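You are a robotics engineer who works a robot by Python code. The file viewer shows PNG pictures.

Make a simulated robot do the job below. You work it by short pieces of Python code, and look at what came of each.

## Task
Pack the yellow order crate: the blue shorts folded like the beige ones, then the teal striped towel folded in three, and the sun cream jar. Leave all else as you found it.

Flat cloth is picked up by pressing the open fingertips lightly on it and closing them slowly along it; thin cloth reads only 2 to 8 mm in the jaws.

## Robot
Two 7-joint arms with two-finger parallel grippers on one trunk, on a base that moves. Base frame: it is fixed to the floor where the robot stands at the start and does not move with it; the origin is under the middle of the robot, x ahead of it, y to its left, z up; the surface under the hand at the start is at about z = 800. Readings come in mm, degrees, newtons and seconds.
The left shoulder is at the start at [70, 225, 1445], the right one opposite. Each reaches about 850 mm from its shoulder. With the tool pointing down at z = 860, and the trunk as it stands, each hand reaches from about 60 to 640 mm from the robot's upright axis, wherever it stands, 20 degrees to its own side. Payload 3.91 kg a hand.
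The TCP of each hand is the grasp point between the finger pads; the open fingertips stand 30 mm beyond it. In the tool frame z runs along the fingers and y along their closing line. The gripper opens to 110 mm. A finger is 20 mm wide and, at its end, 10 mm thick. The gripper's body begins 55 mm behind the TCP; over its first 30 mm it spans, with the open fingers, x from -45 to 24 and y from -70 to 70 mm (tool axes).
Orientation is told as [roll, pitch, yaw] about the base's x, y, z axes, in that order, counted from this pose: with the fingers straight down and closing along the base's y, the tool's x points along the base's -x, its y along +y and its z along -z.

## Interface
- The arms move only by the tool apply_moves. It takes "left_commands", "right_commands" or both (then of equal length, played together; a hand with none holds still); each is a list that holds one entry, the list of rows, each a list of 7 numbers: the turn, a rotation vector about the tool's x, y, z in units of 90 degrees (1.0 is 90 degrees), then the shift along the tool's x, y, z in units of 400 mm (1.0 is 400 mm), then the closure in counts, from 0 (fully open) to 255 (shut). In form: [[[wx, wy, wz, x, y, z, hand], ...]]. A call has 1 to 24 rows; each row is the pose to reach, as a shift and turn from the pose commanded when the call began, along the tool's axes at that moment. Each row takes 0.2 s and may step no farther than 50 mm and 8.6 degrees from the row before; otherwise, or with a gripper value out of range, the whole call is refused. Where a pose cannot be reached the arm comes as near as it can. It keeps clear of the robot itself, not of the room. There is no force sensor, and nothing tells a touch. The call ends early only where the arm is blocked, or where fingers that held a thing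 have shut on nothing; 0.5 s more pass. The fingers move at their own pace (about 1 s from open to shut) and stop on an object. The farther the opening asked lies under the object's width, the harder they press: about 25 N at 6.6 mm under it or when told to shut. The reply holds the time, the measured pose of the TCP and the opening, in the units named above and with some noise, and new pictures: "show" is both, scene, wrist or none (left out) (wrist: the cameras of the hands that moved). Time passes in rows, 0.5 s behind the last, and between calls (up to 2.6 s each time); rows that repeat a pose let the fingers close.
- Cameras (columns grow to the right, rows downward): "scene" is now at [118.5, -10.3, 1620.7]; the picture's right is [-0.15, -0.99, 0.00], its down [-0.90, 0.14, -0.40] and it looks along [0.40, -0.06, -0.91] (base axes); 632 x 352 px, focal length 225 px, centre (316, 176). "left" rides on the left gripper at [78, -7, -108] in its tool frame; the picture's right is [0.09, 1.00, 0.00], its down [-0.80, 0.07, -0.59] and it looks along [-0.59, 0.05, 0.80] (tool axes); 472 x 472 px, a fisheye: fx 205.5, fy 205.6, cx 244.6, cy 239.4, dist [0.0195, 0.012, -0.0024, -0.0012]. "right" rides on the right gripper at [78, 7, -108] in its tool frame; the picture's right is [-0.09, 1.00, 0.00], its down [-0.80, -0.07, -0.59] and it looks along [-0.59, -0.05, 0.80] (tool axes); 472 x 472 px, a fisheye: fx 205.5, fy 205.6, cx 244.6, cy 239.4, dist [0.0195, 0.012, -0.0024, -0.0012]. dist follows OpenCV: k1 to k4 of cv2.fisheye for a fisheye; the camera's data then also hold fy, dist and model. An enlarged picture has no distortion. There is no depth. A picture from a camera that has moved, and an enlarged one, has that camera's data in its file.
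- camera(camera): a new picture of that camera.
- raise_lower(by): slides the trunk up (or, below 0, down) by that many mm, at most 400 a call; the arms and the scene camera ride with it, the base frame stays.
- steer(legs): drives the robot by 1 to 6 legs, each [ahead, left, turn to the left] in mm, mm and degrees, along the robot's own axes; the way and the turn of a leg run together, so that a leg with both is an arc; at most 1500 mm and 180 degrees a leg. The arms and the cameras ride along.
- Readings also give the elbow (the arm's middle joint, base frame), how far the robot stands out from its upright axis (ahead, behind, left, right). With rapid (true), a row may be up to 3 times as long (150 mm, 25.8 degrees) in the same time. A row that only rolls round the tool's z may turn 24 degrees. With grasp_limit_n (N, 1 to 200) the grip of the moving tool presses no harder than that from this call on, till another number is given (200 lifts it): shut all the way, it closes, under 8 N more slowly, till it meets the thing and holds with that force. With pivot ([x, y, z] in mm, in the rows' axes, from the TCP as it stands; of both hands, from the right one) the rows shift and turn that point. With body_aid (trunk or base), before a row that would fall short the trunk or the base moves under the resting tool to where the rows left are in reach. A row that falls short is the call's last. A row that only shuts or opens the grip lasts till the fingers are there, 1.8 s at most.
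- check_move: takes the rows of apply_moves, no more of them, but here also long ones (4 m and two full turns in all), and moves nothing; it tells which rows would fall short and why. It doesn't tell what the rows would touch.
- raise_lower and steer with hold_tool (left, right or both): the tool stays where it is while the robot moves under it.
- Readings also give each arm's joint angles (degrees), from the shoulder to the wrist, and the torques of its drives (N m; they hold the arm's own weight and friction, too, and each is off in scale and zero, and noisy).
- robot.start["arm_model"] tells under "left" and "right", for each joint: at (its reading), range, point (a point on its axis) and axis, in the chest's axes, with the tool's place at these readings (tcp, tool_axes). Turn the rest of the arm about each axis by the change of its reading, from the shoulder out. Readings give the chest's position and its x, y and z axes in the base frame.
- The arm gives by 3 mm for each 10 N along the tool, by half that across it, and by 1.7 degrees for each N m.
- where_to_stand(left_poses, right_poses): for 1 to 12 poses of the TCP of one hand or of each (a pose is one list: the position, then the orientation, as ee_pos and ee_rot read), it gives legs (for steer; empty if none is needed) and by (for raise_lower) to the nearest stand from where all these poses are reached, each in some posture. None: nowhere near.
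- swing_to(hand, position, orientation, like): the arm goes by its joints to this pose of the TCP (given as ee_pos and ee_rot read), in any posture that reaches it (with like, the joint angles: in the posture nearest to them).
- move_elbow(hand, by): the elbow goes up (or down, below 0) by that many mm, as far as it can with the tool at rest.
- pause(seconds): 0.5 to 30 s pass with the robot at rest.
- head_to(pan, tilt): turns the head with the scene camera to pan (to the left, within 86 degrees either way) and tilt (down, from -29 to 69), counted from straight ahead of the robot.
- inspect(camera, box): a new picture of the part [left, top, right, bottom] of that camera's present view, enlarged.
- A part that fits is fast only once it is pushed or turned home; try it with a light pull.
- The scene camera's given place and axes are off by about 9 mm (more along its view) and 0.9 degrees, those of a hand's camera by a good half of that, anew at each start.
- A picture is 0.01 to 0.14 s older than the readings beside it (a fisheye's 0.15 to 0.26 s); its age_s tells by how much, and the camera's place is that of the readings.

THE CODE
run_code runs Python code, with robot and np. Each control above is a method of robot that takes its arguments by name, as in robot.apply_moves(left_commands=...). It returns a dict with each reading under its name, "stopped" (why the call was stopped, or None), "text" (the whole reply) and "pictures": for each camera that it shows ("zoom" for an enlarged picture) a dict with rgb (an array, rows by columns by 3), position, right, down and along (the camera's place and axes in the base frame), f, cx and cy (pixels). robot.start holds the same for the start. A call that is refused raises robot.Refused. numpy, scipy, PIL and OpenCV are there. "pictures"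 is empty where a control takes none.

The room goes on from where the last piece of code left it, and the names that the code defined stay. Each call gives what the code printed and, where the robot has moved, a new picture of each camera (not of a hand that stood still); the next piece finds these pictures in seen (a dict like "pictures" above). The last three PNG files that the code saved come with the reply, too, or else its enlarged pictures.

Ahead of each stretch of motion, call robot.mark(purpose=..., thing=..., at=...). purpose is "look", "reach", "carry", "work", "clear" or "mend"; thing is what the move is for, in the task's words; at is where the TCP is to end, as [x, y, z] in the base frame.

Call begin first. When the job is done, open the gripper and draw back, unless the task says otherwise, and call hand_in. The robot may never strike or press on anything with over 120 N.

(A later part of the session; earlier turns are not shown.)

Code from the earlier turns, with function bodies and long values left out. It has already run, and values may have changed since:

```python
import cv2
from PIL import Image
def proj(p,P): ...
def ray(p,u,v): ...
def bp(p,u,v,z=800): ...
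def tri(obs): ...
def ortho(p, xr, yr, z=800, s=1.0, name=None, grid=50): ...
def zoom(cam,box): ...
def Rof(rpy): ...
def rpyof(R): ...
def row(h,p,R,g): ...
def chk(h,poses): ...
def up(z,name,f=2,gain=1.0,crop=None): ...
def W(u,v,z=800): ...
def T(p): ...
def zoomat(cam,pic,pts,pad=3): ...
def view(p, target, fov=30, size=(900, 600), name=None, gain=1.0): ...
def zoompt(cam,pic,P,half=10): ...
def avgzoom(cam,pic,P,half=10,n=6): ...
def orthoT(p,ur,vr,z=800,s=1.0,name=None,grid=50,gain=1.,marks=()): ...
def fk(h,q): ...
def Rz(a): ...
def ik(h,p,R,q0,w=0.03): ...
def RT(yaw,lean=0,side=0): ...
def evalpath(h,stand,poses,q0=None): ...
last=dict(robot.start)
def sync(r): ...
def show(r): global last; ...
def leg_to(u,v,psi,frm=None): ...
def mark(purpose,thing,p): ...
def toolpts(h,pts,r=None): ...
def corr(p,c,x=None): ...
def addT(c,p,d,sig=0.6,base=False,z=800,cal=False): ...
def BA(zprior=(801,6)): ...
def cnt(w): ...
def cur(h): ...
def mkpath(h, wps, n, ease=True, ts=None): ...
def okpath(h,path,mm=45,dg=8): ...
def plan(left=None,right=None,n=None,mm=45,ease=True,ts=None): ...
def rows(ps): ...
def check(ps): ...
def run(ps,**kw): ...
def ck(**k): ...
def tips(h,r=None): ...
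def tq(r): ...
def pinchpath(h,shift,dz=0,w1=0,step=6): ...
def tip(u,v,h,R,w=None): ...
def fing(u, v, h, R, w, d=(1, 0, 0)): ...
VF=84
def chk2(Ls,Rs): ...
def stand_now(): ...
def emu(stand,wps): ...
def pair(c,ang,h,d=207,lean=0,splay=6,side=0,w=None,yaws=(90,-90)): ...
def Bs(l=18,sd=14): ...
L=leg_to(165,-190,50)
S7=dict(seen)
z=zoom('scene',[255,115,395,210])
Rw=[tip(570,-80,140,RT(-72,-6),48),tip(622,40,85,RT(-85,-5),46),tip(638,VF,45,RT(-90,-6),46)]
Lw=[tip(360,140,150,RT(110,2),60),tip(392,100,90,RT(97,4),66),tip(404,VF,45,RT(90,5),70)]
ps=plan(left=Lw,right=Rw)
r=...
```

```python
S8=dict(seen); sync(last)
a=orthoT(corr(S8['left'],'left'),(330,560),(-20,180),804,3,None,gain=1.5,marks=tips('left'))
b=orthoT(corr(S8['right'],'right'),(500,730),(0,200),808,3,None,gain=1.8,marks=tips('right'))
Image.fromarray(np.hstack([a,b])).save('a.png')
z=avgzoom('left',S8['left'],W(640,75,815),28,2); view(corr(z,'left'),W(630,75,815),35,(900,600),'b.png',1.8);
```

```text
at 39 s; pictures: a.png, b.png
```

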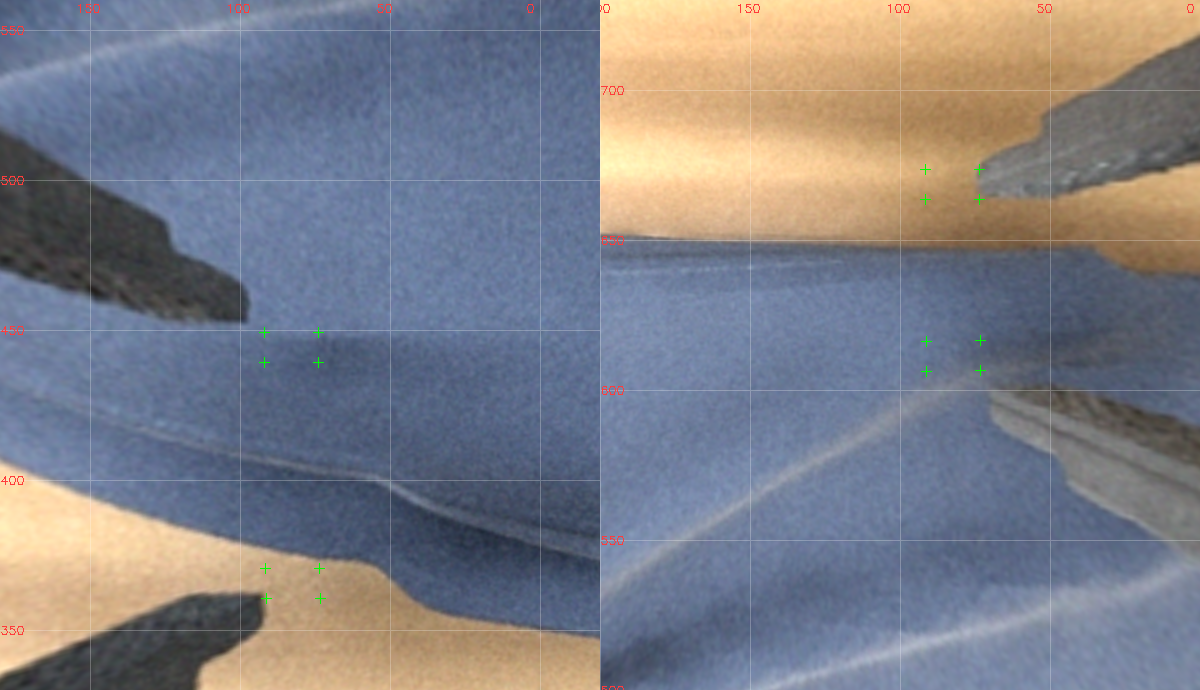

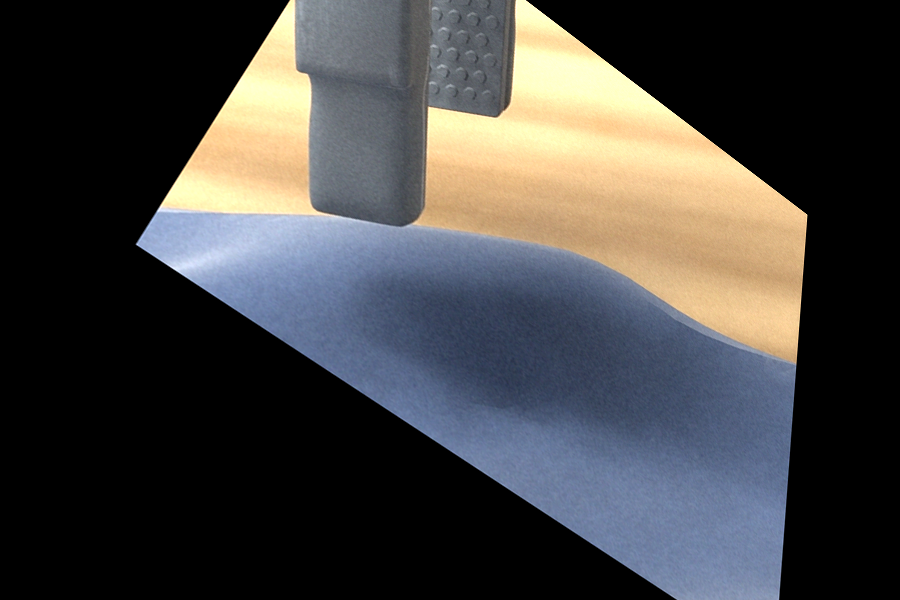

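```python
ps=plan(left=[tip(404.5,VF,14,RT(90,4.5),69),tip(404.5,VF,-1.5,RT(90,4.5),69)],right=[tip(634,VF,16,RT(-90,-6.5),47),tip(633.5,VF,-1.5,RT(-90,-6.5),47)],n=6)
if check(ps):
    r=run(ps); tq(r)
    S9=dict(seen)
```

```text
check: 6 rows; every row is in reach
left uvz [401.9  84.3 833.6] err [-0.3  0.3  3.2] rpy [-4.6 -0.1 89.8] w 69.0 q [0.0, 0.2, -37.8, 73.6, -2.6, -68.8, 80.1] el [  53.   15. 1145.]
right uvz [636.8  83.9 833.6] err [-0.  -0.1  3.3] rpy [ -6.2  -0.1 -90.4] w 47.1 q [24.1, -9.3, 9.6, 44.2, 23.7, -69.8, 113.6] el [ 435. -144. 1183.]
stand [ 162.3 -187.6] 49.7 chest z 1445.3 t 40.1
left [5.14, -4.47, 0.21, 4.42, -0.39, 0.3, -0.07]
right [11.73, -1.39, -1.71, 4.4, -0.24, 0.38, -0.06]
at 40 s; pictures: scene, right, left
```

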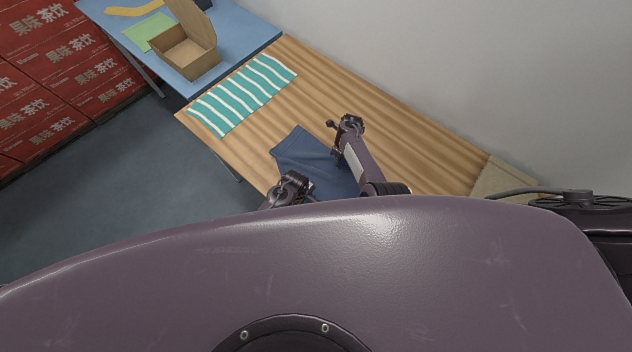

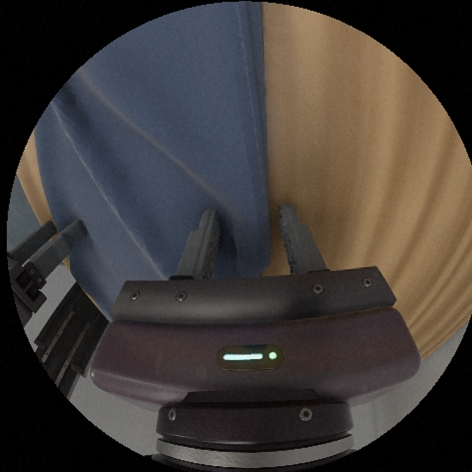

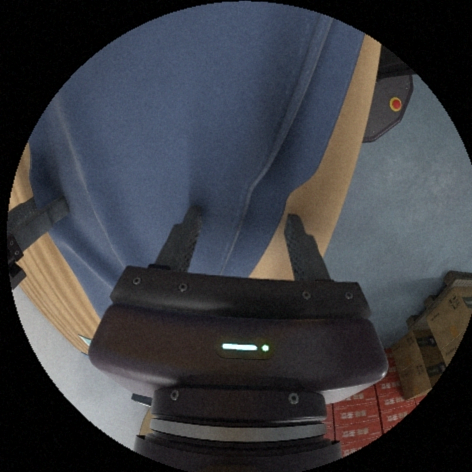

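```python
def sweep(h,yaw,v,u_in0,u_in1,w0,lean0,lean1,h_in,n,wend=8,A=None):
    # inner finger goes from u_in0 to u_in1 at commanded height h_in; the tilt grows so the outer finger stays near the table
    d=(np.sign(lean0),0,0); out=[]
    ws=list(np.linspace(w0,14,n+1)[1:])+[0,0,0,0]
    act=[w0]+[max(x,wend) for x in ws[:-1]]
    for i,(wc,wa) in enumerate(zip(ws,act)):
        f=(w0-wa)/(w0-wend)
        lean=np.sign(lean0)*min(abs(lean1),np.degrees(np.arcsin(min(1,np.sin(np.radians(abs(lean0)))*w0/wa))))
        p,R,_=fing(u_in0+(u_in1-u_in0)*f,v,h_in,RT(yaw,lean),wa,d)
        out.append((p,R,wc))
    return out
ps={'left':sweep('left',90,VF,439,416,69,4.5,11,1.5,8),'right':sweep('right',-90,VF,610.2,612,47,-6.5,-11,1.5,8)}
for h in ps: print(h,[(np.round(p,1).tolist(),round(w)) for p,R,w in ps[h]])
if check(ps):
    mark('work','blue shorts',tuple(ps['right'][-1][0]))
    r=run(ps); tq(r)
```

```text
left [([402.3, 84.0, 830.7], 62), ([402.8, 84.0, 830.7], 55), ([403.4, 84.0, 830.6], 48), ([403.8, 84.0, 830.6], 42), ([404.1, 84.0, 830.5], 35), ([404.2, 84.0, 830.4], 28), ([404.1, 84.0, 830.3], 21), ([404.9, 84.0, 831.0], 14), ([405.7, 84.0, 831.6], 0), ([406.3, 84.0, 832.2], 0), ([406.3, 84.0, 832.2], 0), ([406.3, 84.0, 832.2], 0)]
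right [([636.9, 84.0, 830.6], 43), ([635.4, 84.0, 830.6], 39), ([633.9, 84.0, 830.6], 35), ([632.5, 84.0, 830.5], 30), ([631.2, 84.0, 830.4], 26), ([629.8, 84.0, 830.4], 22), ([628.0, 84.0, 830.8], 18), ([626.2, 84.0, 831.2], 14), ([624.3, 84.0, 831.6], 0), ([621.7, 84.0, 832.2], 0), ([621.7, 84.0, 832.2], 0), ([621.7, 84.0, 832.2], 0)]
check: 12 rows; every row is in reach
left uvz [406.3  84.4 833.3] err [-0.   0.4  1.1] rpy [-11.2   0.   89.7] w 8.7 q [-2.7, 2.1, -36.5, 76.5, -5.6, -62.0, 81.5] el [  37.   10. 1145.]
right uvz [622.1  84.6 833. ] err [0.4 0.6 0.8] rpy [-10.9  -0.3 -90.4] w 12.3 q [24.5, -10.1, 11.9, 43.8, 23.1, -73.0, 112.8] el [ 432. -140. 1184.]
stand [ 162.3 -187.5] 49.7 chest z 1445.1 t 43.1
left [5.95, -4.4, 0.16, 6.06, -0.19, 0.28, -0.02]
right [11.56, -2.43, -1.43, 5.14, -0.1, -0.19, -0.07]
at 43 s; pictures: scene, right, left
```

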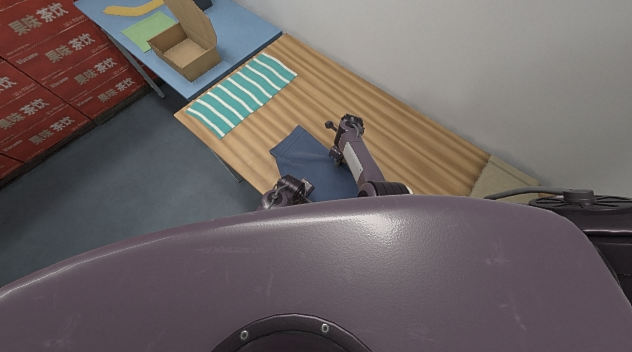

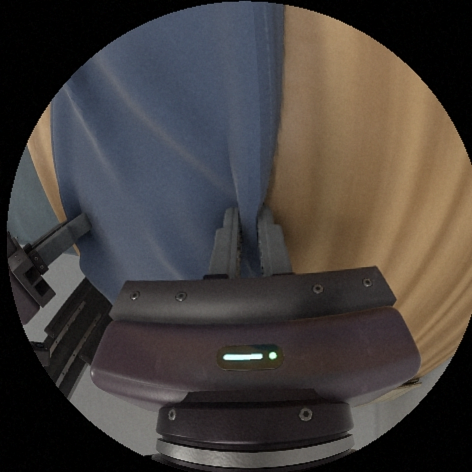

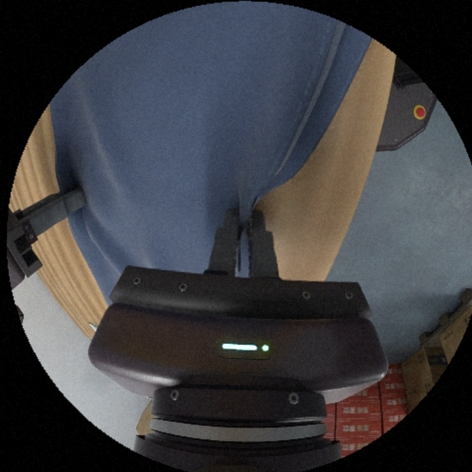

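```python
S9=dict(seen)
z=avgzoom('left',S9['left'],W(408,80,815),45,2); up(z,'a.png',1.6,1.9)
z=avgzoom('right',S9['right'],W(618,88,815),45,2); up(z,'b.png',1.6,2.3)
z=avgzoom('right',S9['right'],W(412,84,812),22,2); view(corr(z,'right'),W(412,84,812),30,(800,600),'c.png',2.2);
```

```text
at 43 s; pictures: a.png, b.png, c.png
```

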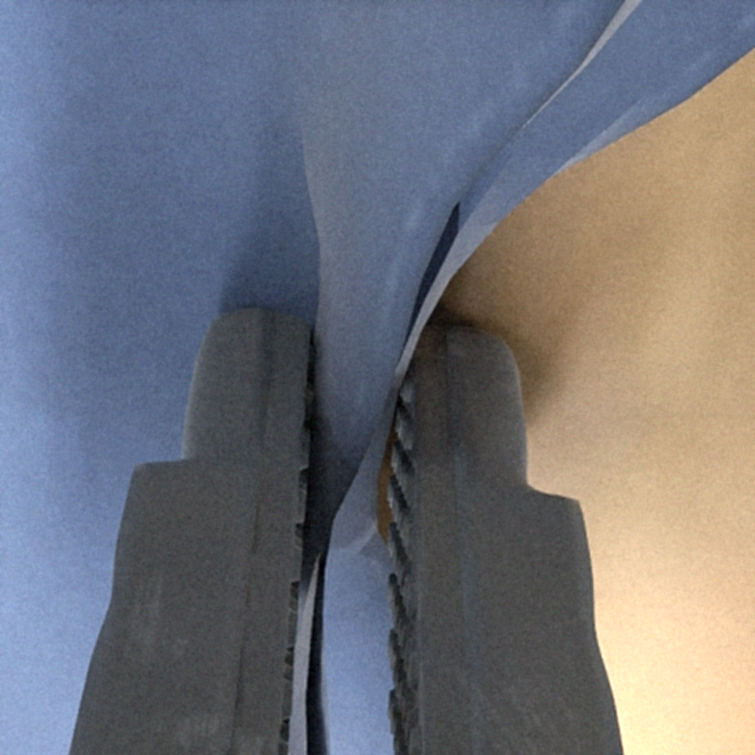

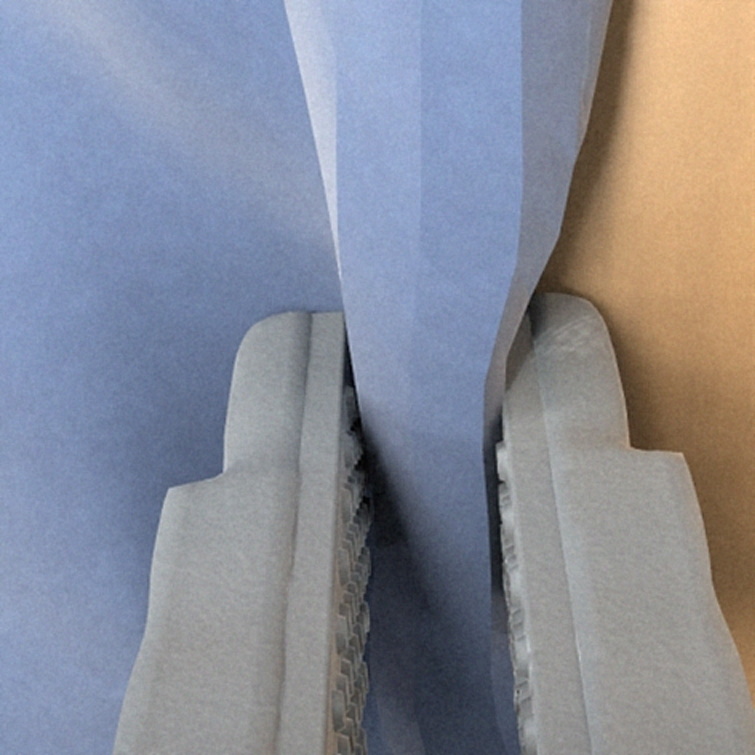

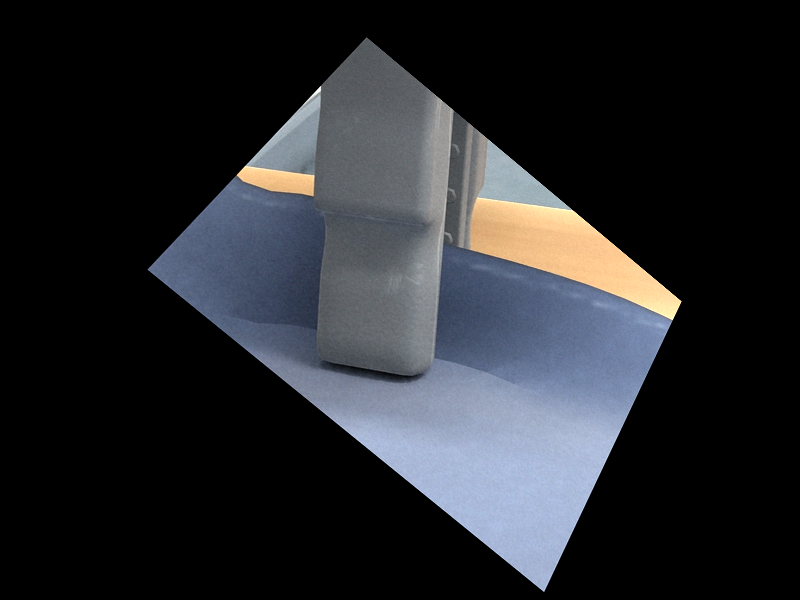

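```python
D=204
A=[pair((514.2,VF),0,60,D,splay=10),pair((514.2,VF),0,150,D,lean=5,splay=8),pair((520,VF+10),-4,260,D,lean=14,splay=6),pair((550,VF+60),-20,365,D,lean=28,splay=5,side=6)]
ps=plan(left=[a[0] for a in A],right=[a[1] for a in A],mm=35)
ok=check(ps)
```

```text
check: 16 rows; every row is in reach
at 43 s; pictures: scene
```

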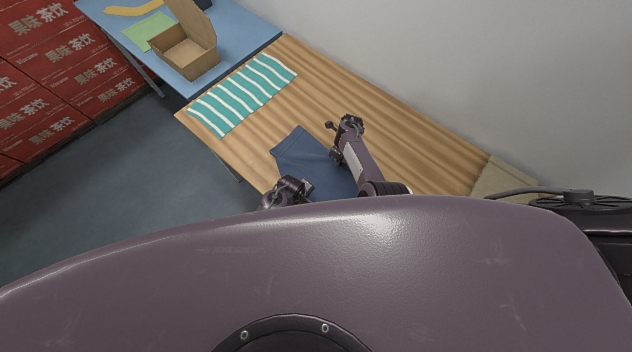

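```python
mark('carry','blue shorts',tuple(A[-1][1][0]))
r=run(ps)
```

```text
left uvz [ 443.2  166.6 1193.1] err [-0.9 -1.2  0.1] rpy [-11.  -28.1  69.9] w 7.5 q [15.5, 7.5, -39.8, 121.5, -10.7, -104.8, 68.0] el [  76.  100. 1161.]
right uvz [ 640.    97.5 1192.8] err [-0.6  1.5 -0.7] rpy [   1.    28.  -110.4] w 5.1 q [13.0, 3.2, -12.0, 117.0, 36.8, -103.4, 139.0] el [ 445. -221. 1157.]
stand [ 162.3 -187.6] 49.7 chest z 1444.5 t 47.0
at 47 s; pictures: scene, right, left
```

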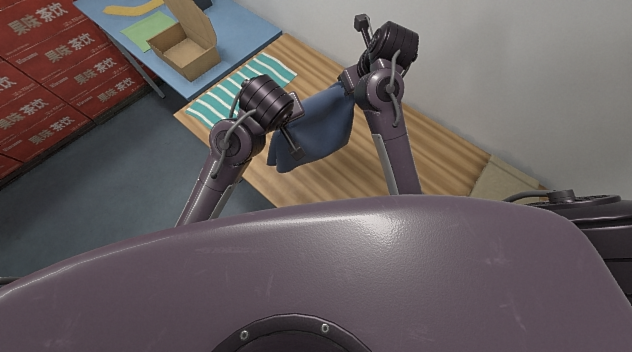

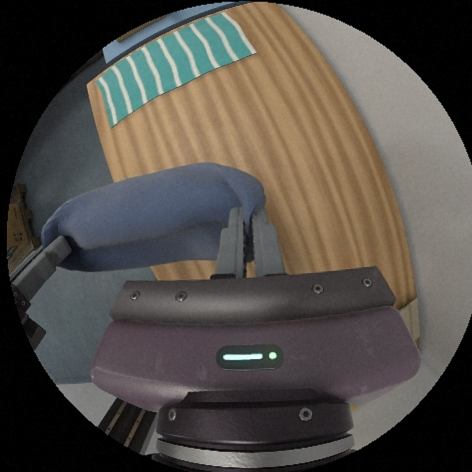

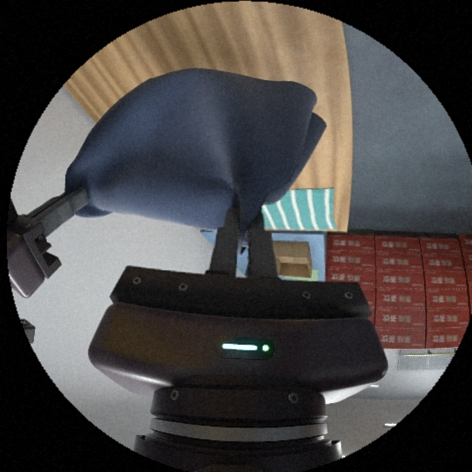

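```python
S10=dict(seen)
z=zoom('scene',[250,65,380,185]); up(z,'a.png',2,1.7)
z=zoom('right',[30,140,300,300]); up(z,'b.png',2,1.6)
z=zoom('left',[70,70,330,260]); up(z,'c.png',2,1.8)
```

```text
at 51 s; pictures: a.png, b.png, c.png
```

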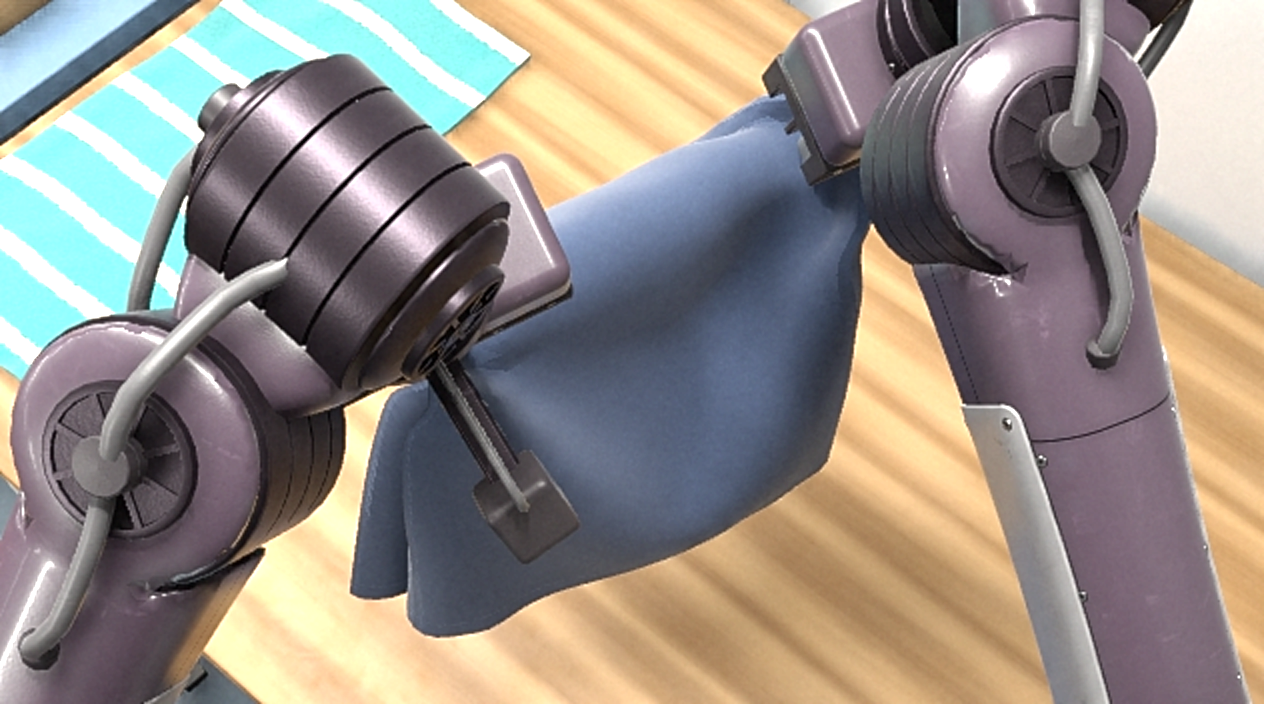

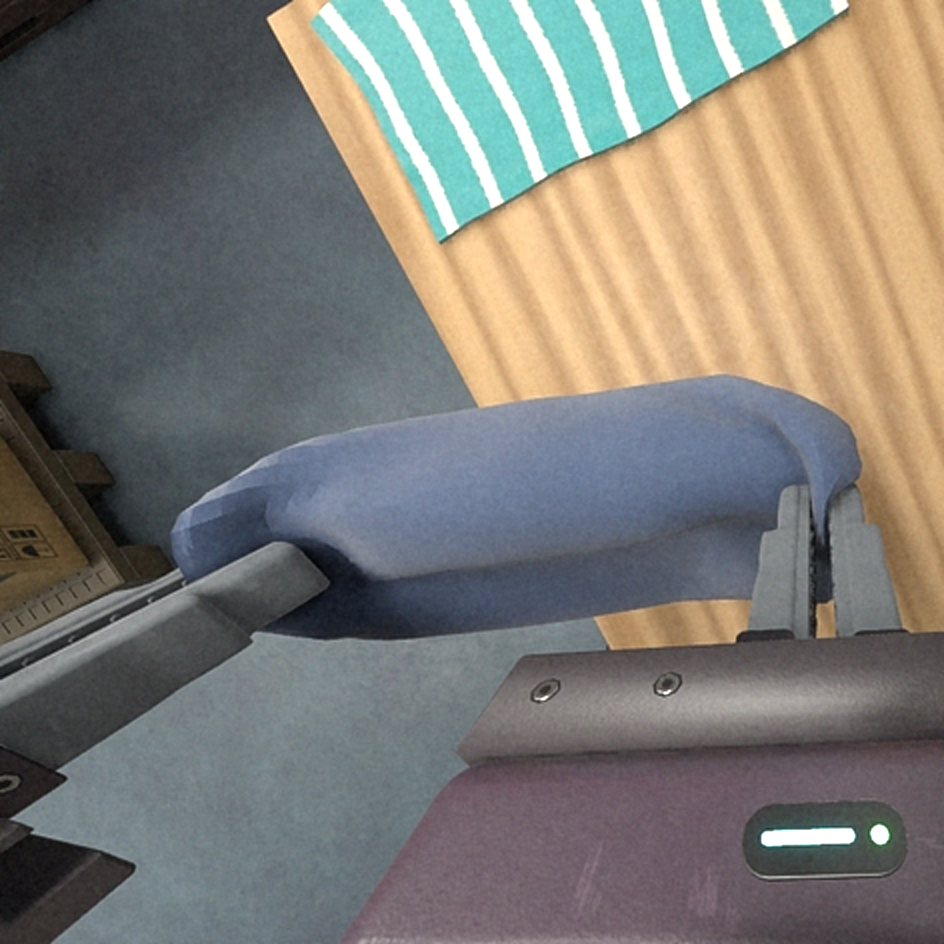

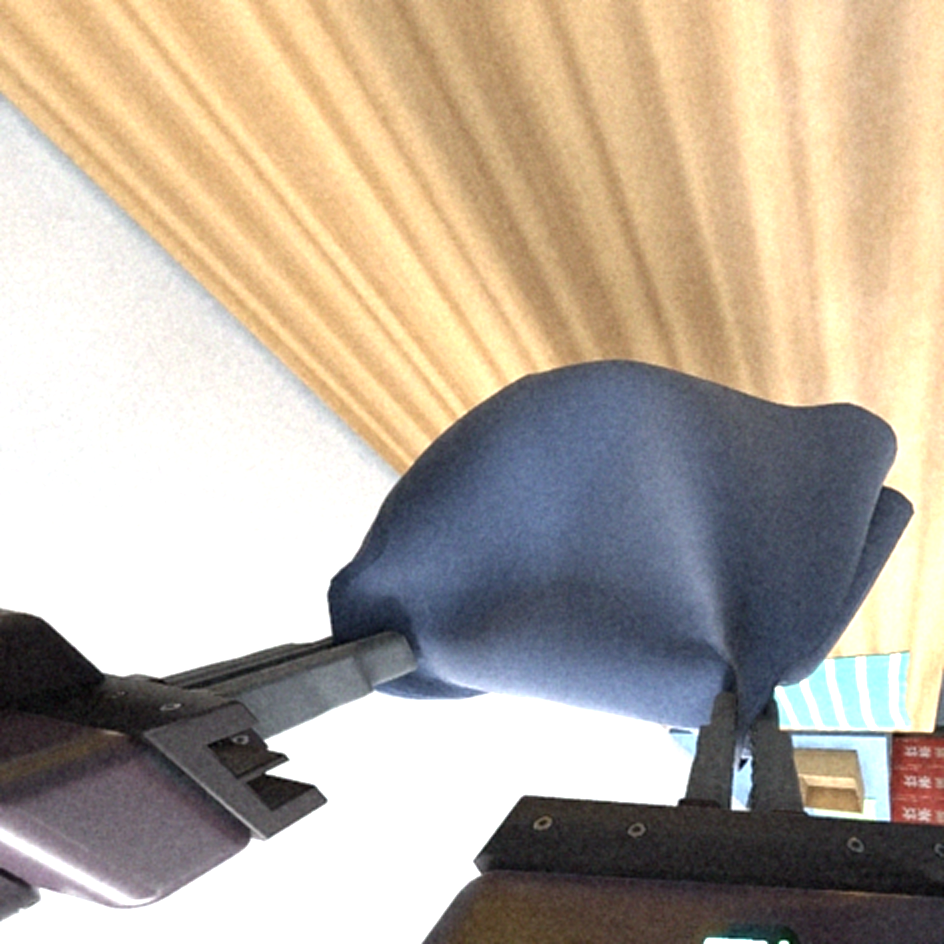

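```python
mark('carry','blue shorts',(455,-672,850))
L=leg_to(140,-283,-20.3); print(L)
r=robot.steer(legs=[L]); sync(r); show(r)
```

```text
[-48.8, -92.3, -70.0]
left uvz [ 571.7 -424.3 1192.8] err [0. 0. 0.] rpy [-11.  -28.1   0.2] w 6.9 q [15.5, 7.5, -39.7, 121.4, -10.7, -104.8, 68.0] el [ 381. -102. 1161.]
right uvz [ 574.6 -633.1 1192.4] err [0. 0. 0.] rpy [  1.   27.9 179.9] w 5.1 q [13.0, 3.1, -11.9, 116.9, 36.8, -103.4, 138.9] el [ 208. -560. 1157.]
stand [ 141.  -283.8] -19.6 chest z 1444.5 t 54.5
at 55 s; pictures: scene, right, left
```

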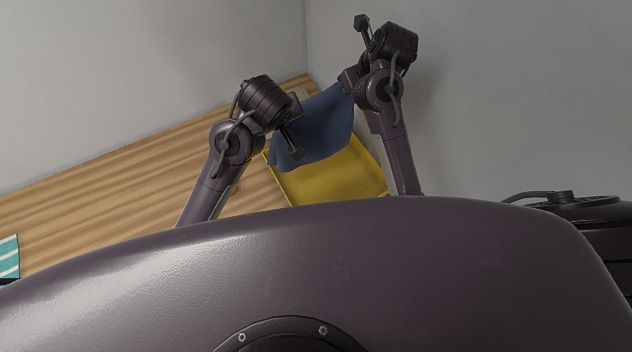

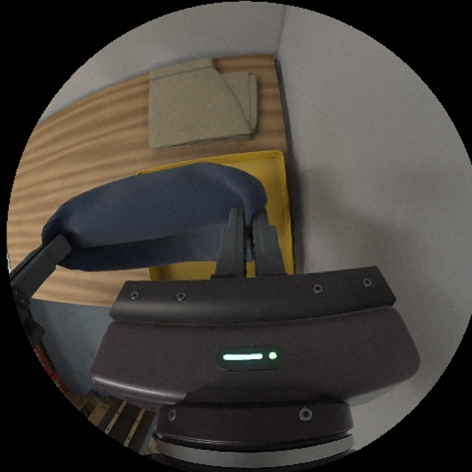

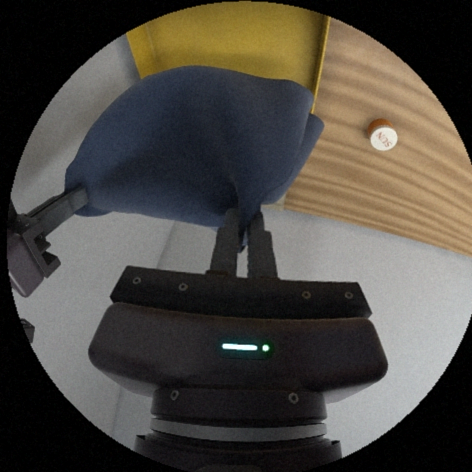

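```python
S11=dict(seen); C={c:corr(S11[c],c) for c in S11}
for n,(s,l) in dict(lowleg=((268,165),(324,123)),).items():
    X,e=tri([(C['scene'],*s),(C['left'],*l)]); print(n,np.round(T(X)),e)
for n,s in dict(inner_hem=(352,134),top_outer=(280,172),mid=(320,158)).items():
    print(n,[np.round(T(bp(C['scene'],*s,z))).tolist() for z in (900,930,960)])
a=orthoT(C['right'],(320,780),(-790,-330),871,1.5,None,gain=1.5)
b=orthoT(C['left'],(320,780),(-790,-330),871,1.5,None,gain=1.5)
Image.fromarray(np.hstack([a,b])).save('a.png')
im=cv2.resize(S11['scene']['rgb'][60:215,240:410],None,fx=5,fy=5,interpolation=cv2.INTER_CUBIC); Image.fromarray(np.clip(im*1.5,0,255).astype(np.uint8)).save('b.png')
orthoT(C['right'],(700,1120),(-800,-330),800,1.5,'c.png',gain=1.5);
```

```text
lowleg [ 590. -359.  983.] [array([-0.2, -0.6]), array([ 0.5, -1.3])]
inner_hem [[598.0, -699.0, 900.0], [583.0, -684.0, 930.0], [568.0, -669.0, 960.0]]
top_outer [[587.0, -388.0, 900.0], [573.0, -386.0, 930.0], [559.0, -383.0, 960.0]]
mid [[567.0, -540.0, 900.0], [554.0, -531.0, 930.0], [540.0, -523.0, 960.0]]
at 55 s; pictures: a.png, b.png, c.png
```

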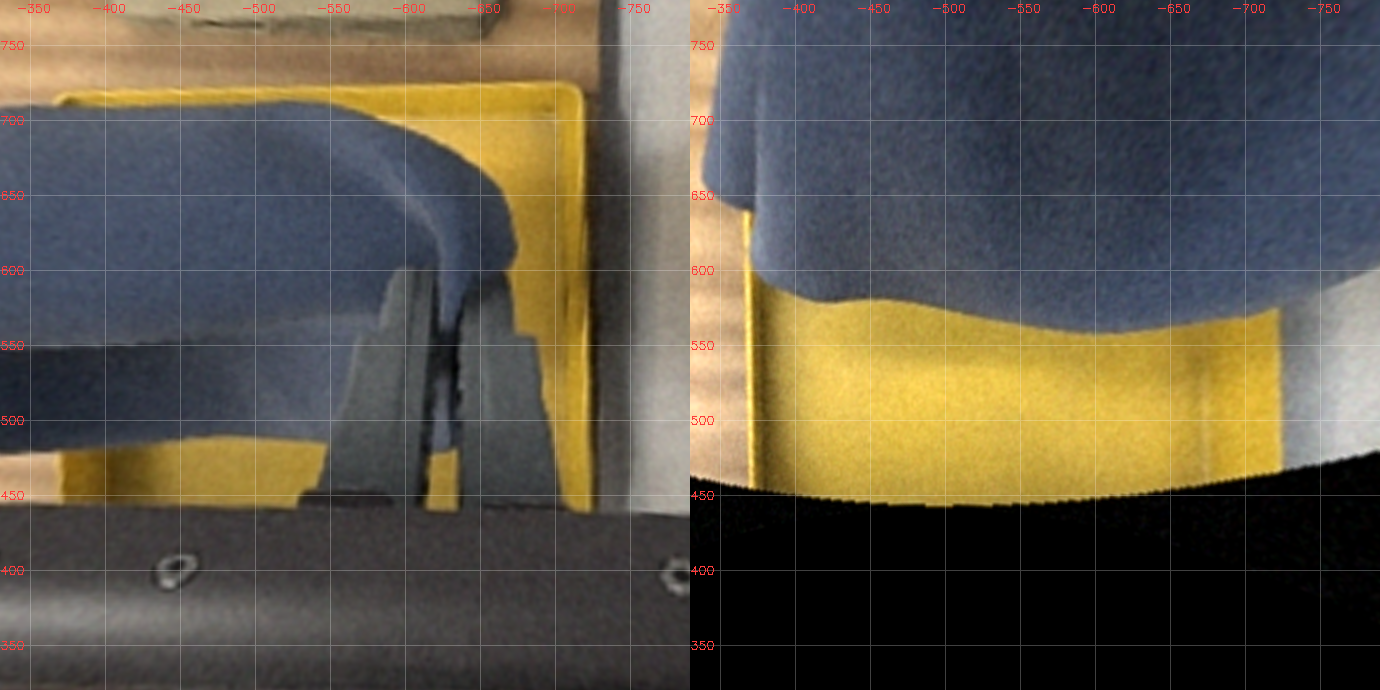

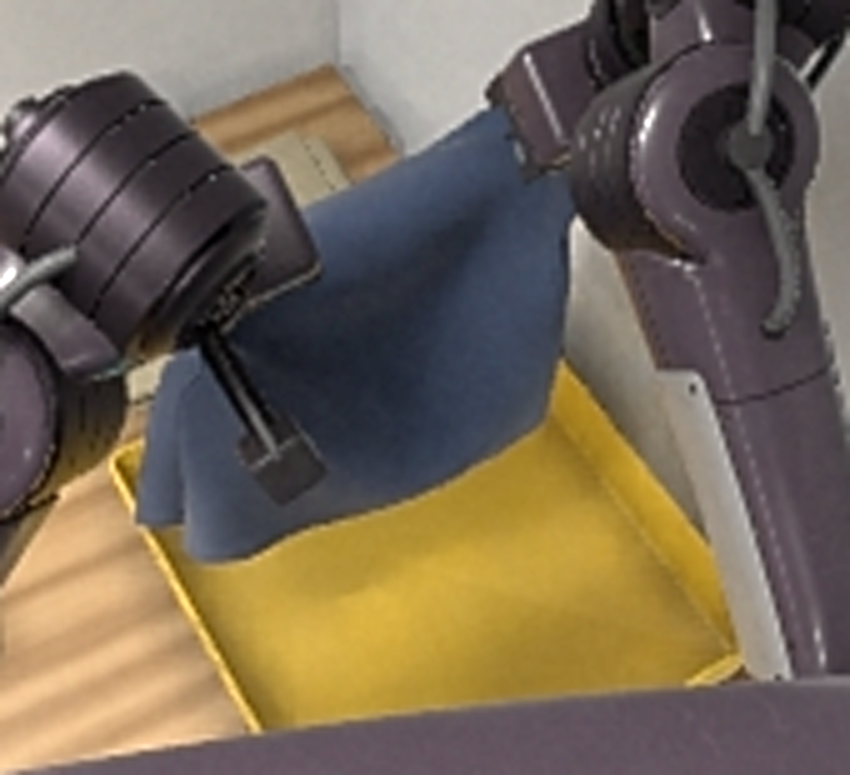

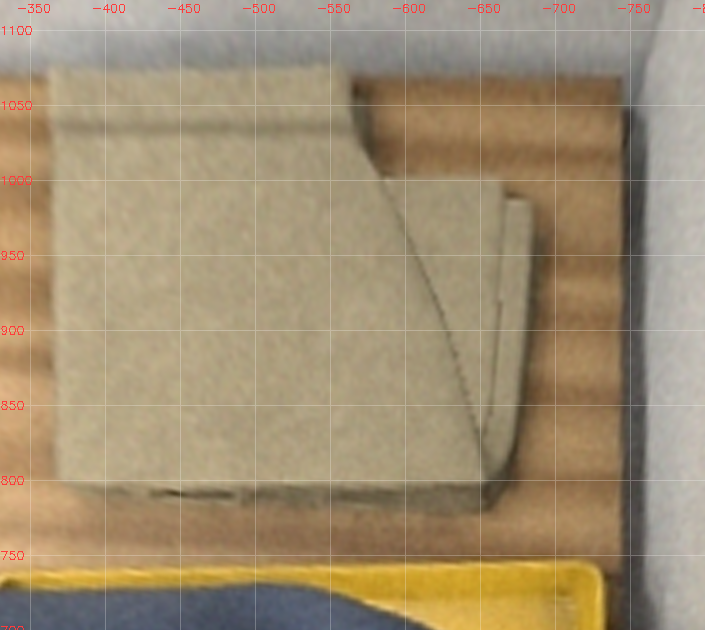

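```python
def lay(u,h,lean,vc=-562,sl=(14,10),d=204):
    out=[]
    for s,yaw,sd in((1,90,sl[0]),(-1,-90,sl[1])):
        R=Rz(-90)@RT(yaw,sd,lean); out.append(tip(u,vc+s*d/2,h,R))
    return out
P1=[lay(650,345,27,-556,(13,7)),lay(688,285,24,-562,(15,11))]
P2=[lay(665,228,22,-562,(15,11)),lay(590,165,20,-562,(15,11)),lay(520,95,18,-562,(15,11)),lay(465,24,16,-562,(15,11))]
print(np.round(P2[-1][0][1][:,2],2),np.round(P2[-1][1][1][:,2],2))
chk2([a[0] for a in P1+P2],[a[1] for a in P1+P2])
```

```text
[ 0.27 -0.26 -0.93] [ 0.27 -0.19 -0.94]
every row is in reach
at 57 s; pictures: scene
```

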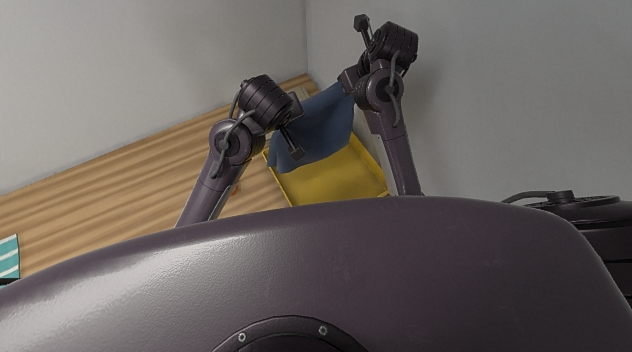

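```python
P1=[lay(640,345,27,-556,(13,7)),lay(680,280,24,-562,(15,11))]
ps=plan(left=[a[0] for a in P1],right=[a[1] for a in P1],mm=25)
r=run(ps)
z=zoom('scene',[240,80,400,205]); up(z,'a.png',2,1.7)
```

```text
left uvz [ 667.9 -452.4 1107.9] err [-0.3 -0.2 -0.6] rpy [-14.7 -24.1  -0.2] w 6.9 q [16.5, 0.7, -27.7, 98.2, -11.1, -85.1, 56.1] el [ 377. -135. 1162.]
right uvz [ 667.6 -657.1 1109.1] err [-0.5  1.2  0.2] rpy [ 10.9  24.  180. ] w 5.1 q [23.1, 0.1, -16.5, 88.2, 36.3, -84.6, 142.3] el [ 259. -560. 1176.]
stand [ 140.9 -283.8] -19.6 chest z 1444.5 t 58.5
at 59 s; pictures: scene, right, left, a.png
```

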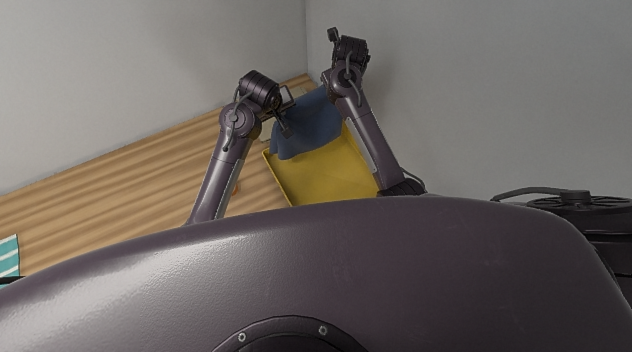

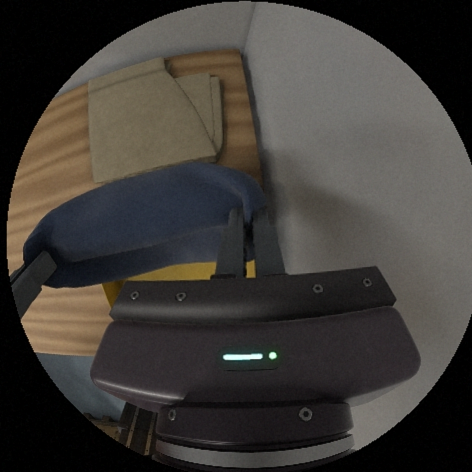

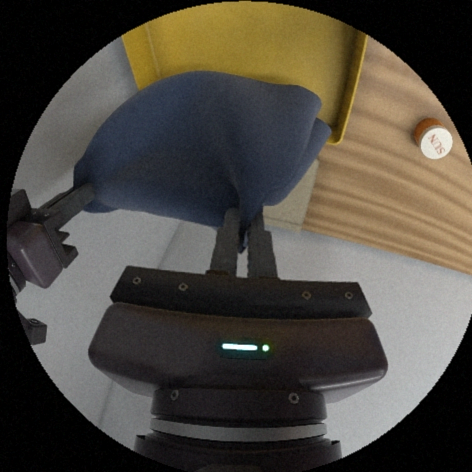

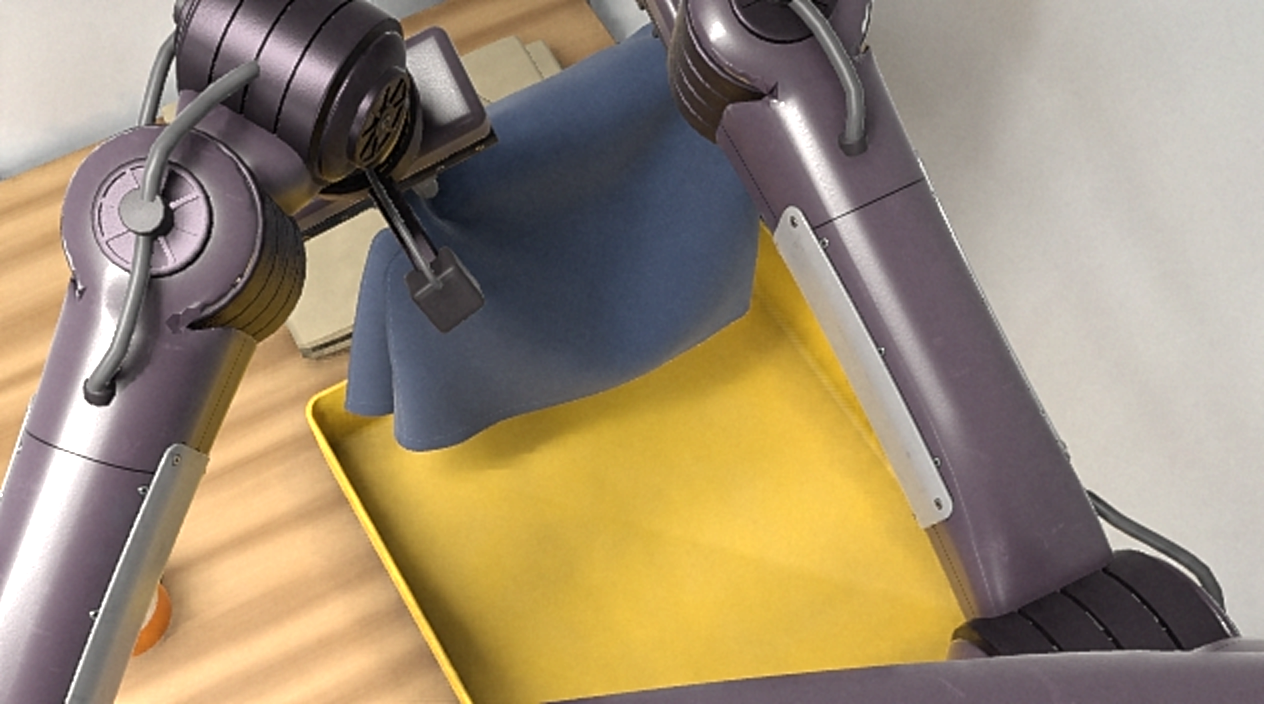

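```python
P2=[lay(668,230,22,-562,(15,11)),lay(596,168,20,-562,(15,11)),lay(528,100,18,-562,(15,11))]
ps=plan(left=[a[0] for a in P2],right=[a[1] for a in P2],mm=25)
r=run(ps)
z=zoom('scene',[240,90,400,210]); up(z,'a.png',2,1.7)
```

```text
left uvz [ 519.6 -451.4  930. ] err [0.5 0.9 0.4] rpy [-15.  -17.9   0.1] w 6.9 q [4.8, 11.3, -51.2, 91.8, 3.1, -65.9, 67.7] el [ 333.  -67. 1149.]
right uvz [ 518.6 -657.8  930.1] err [-0.3  0.5  0.1] rpy [  11.    18.1 -179.9] w 5.1 q [-5.8, -5.2, -3.0, 93.4, 25.0, -64.8, 138.6] el [ 130. -489. 1145.]
stand [ 140.9 -283.8] -19.6 chest z 1444.1 t 63.9
at 64 s; pictures: scene, right, left, a.png
```

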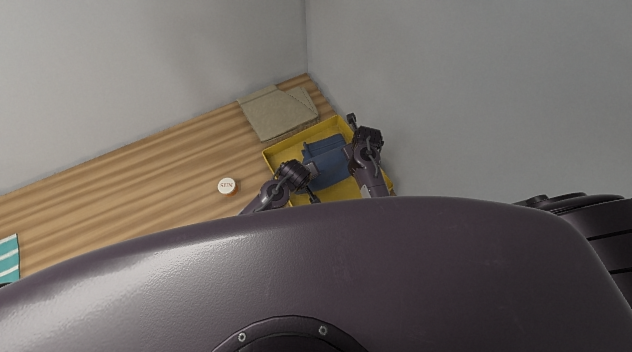

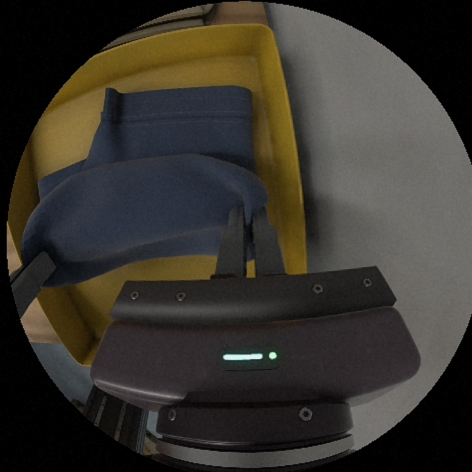

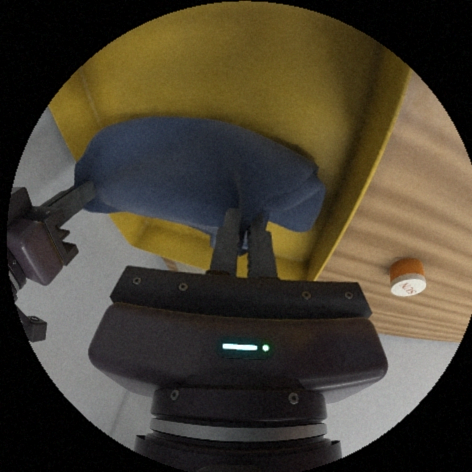

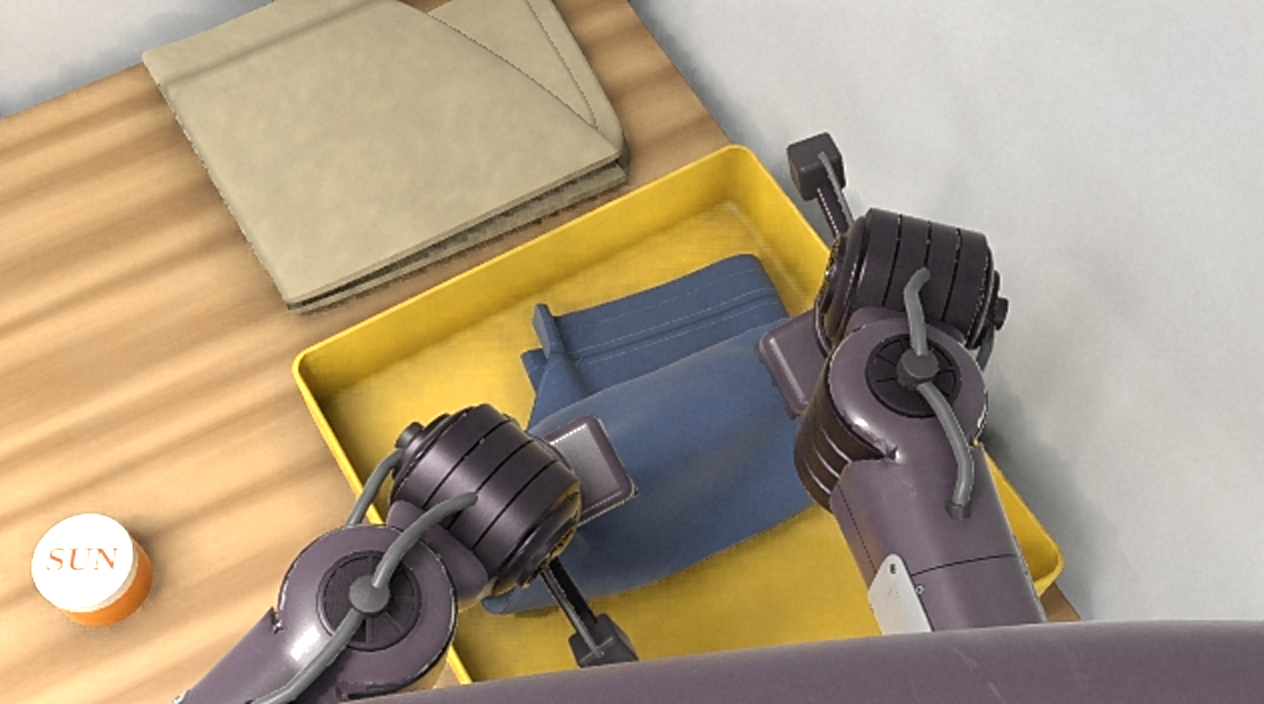

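```python
S12=dict(seen); C={c:corr(S12[c],c) for c in S12}
a=orthoT(C['right'],(330,760),(-760,-340),812,1.7,None,gain=1.9)
b=orthoT(C['left'],(330,760),(-760,-340),806,1.7,None,gain=1.7)
Image.fromarray(np.hstack([a,b])).save('a.png')
z=zoom('right',[30,90,150,230]); view(corr(z,'right'),W(620,-470,815),60,(1000,750),'b.png',2.0)
z=zoom('left',[200,110,350,260]); up(z,'c.png',1.8,2.0)
```

```text
at 64 s; pictures: a.png, b.png, c.png
```

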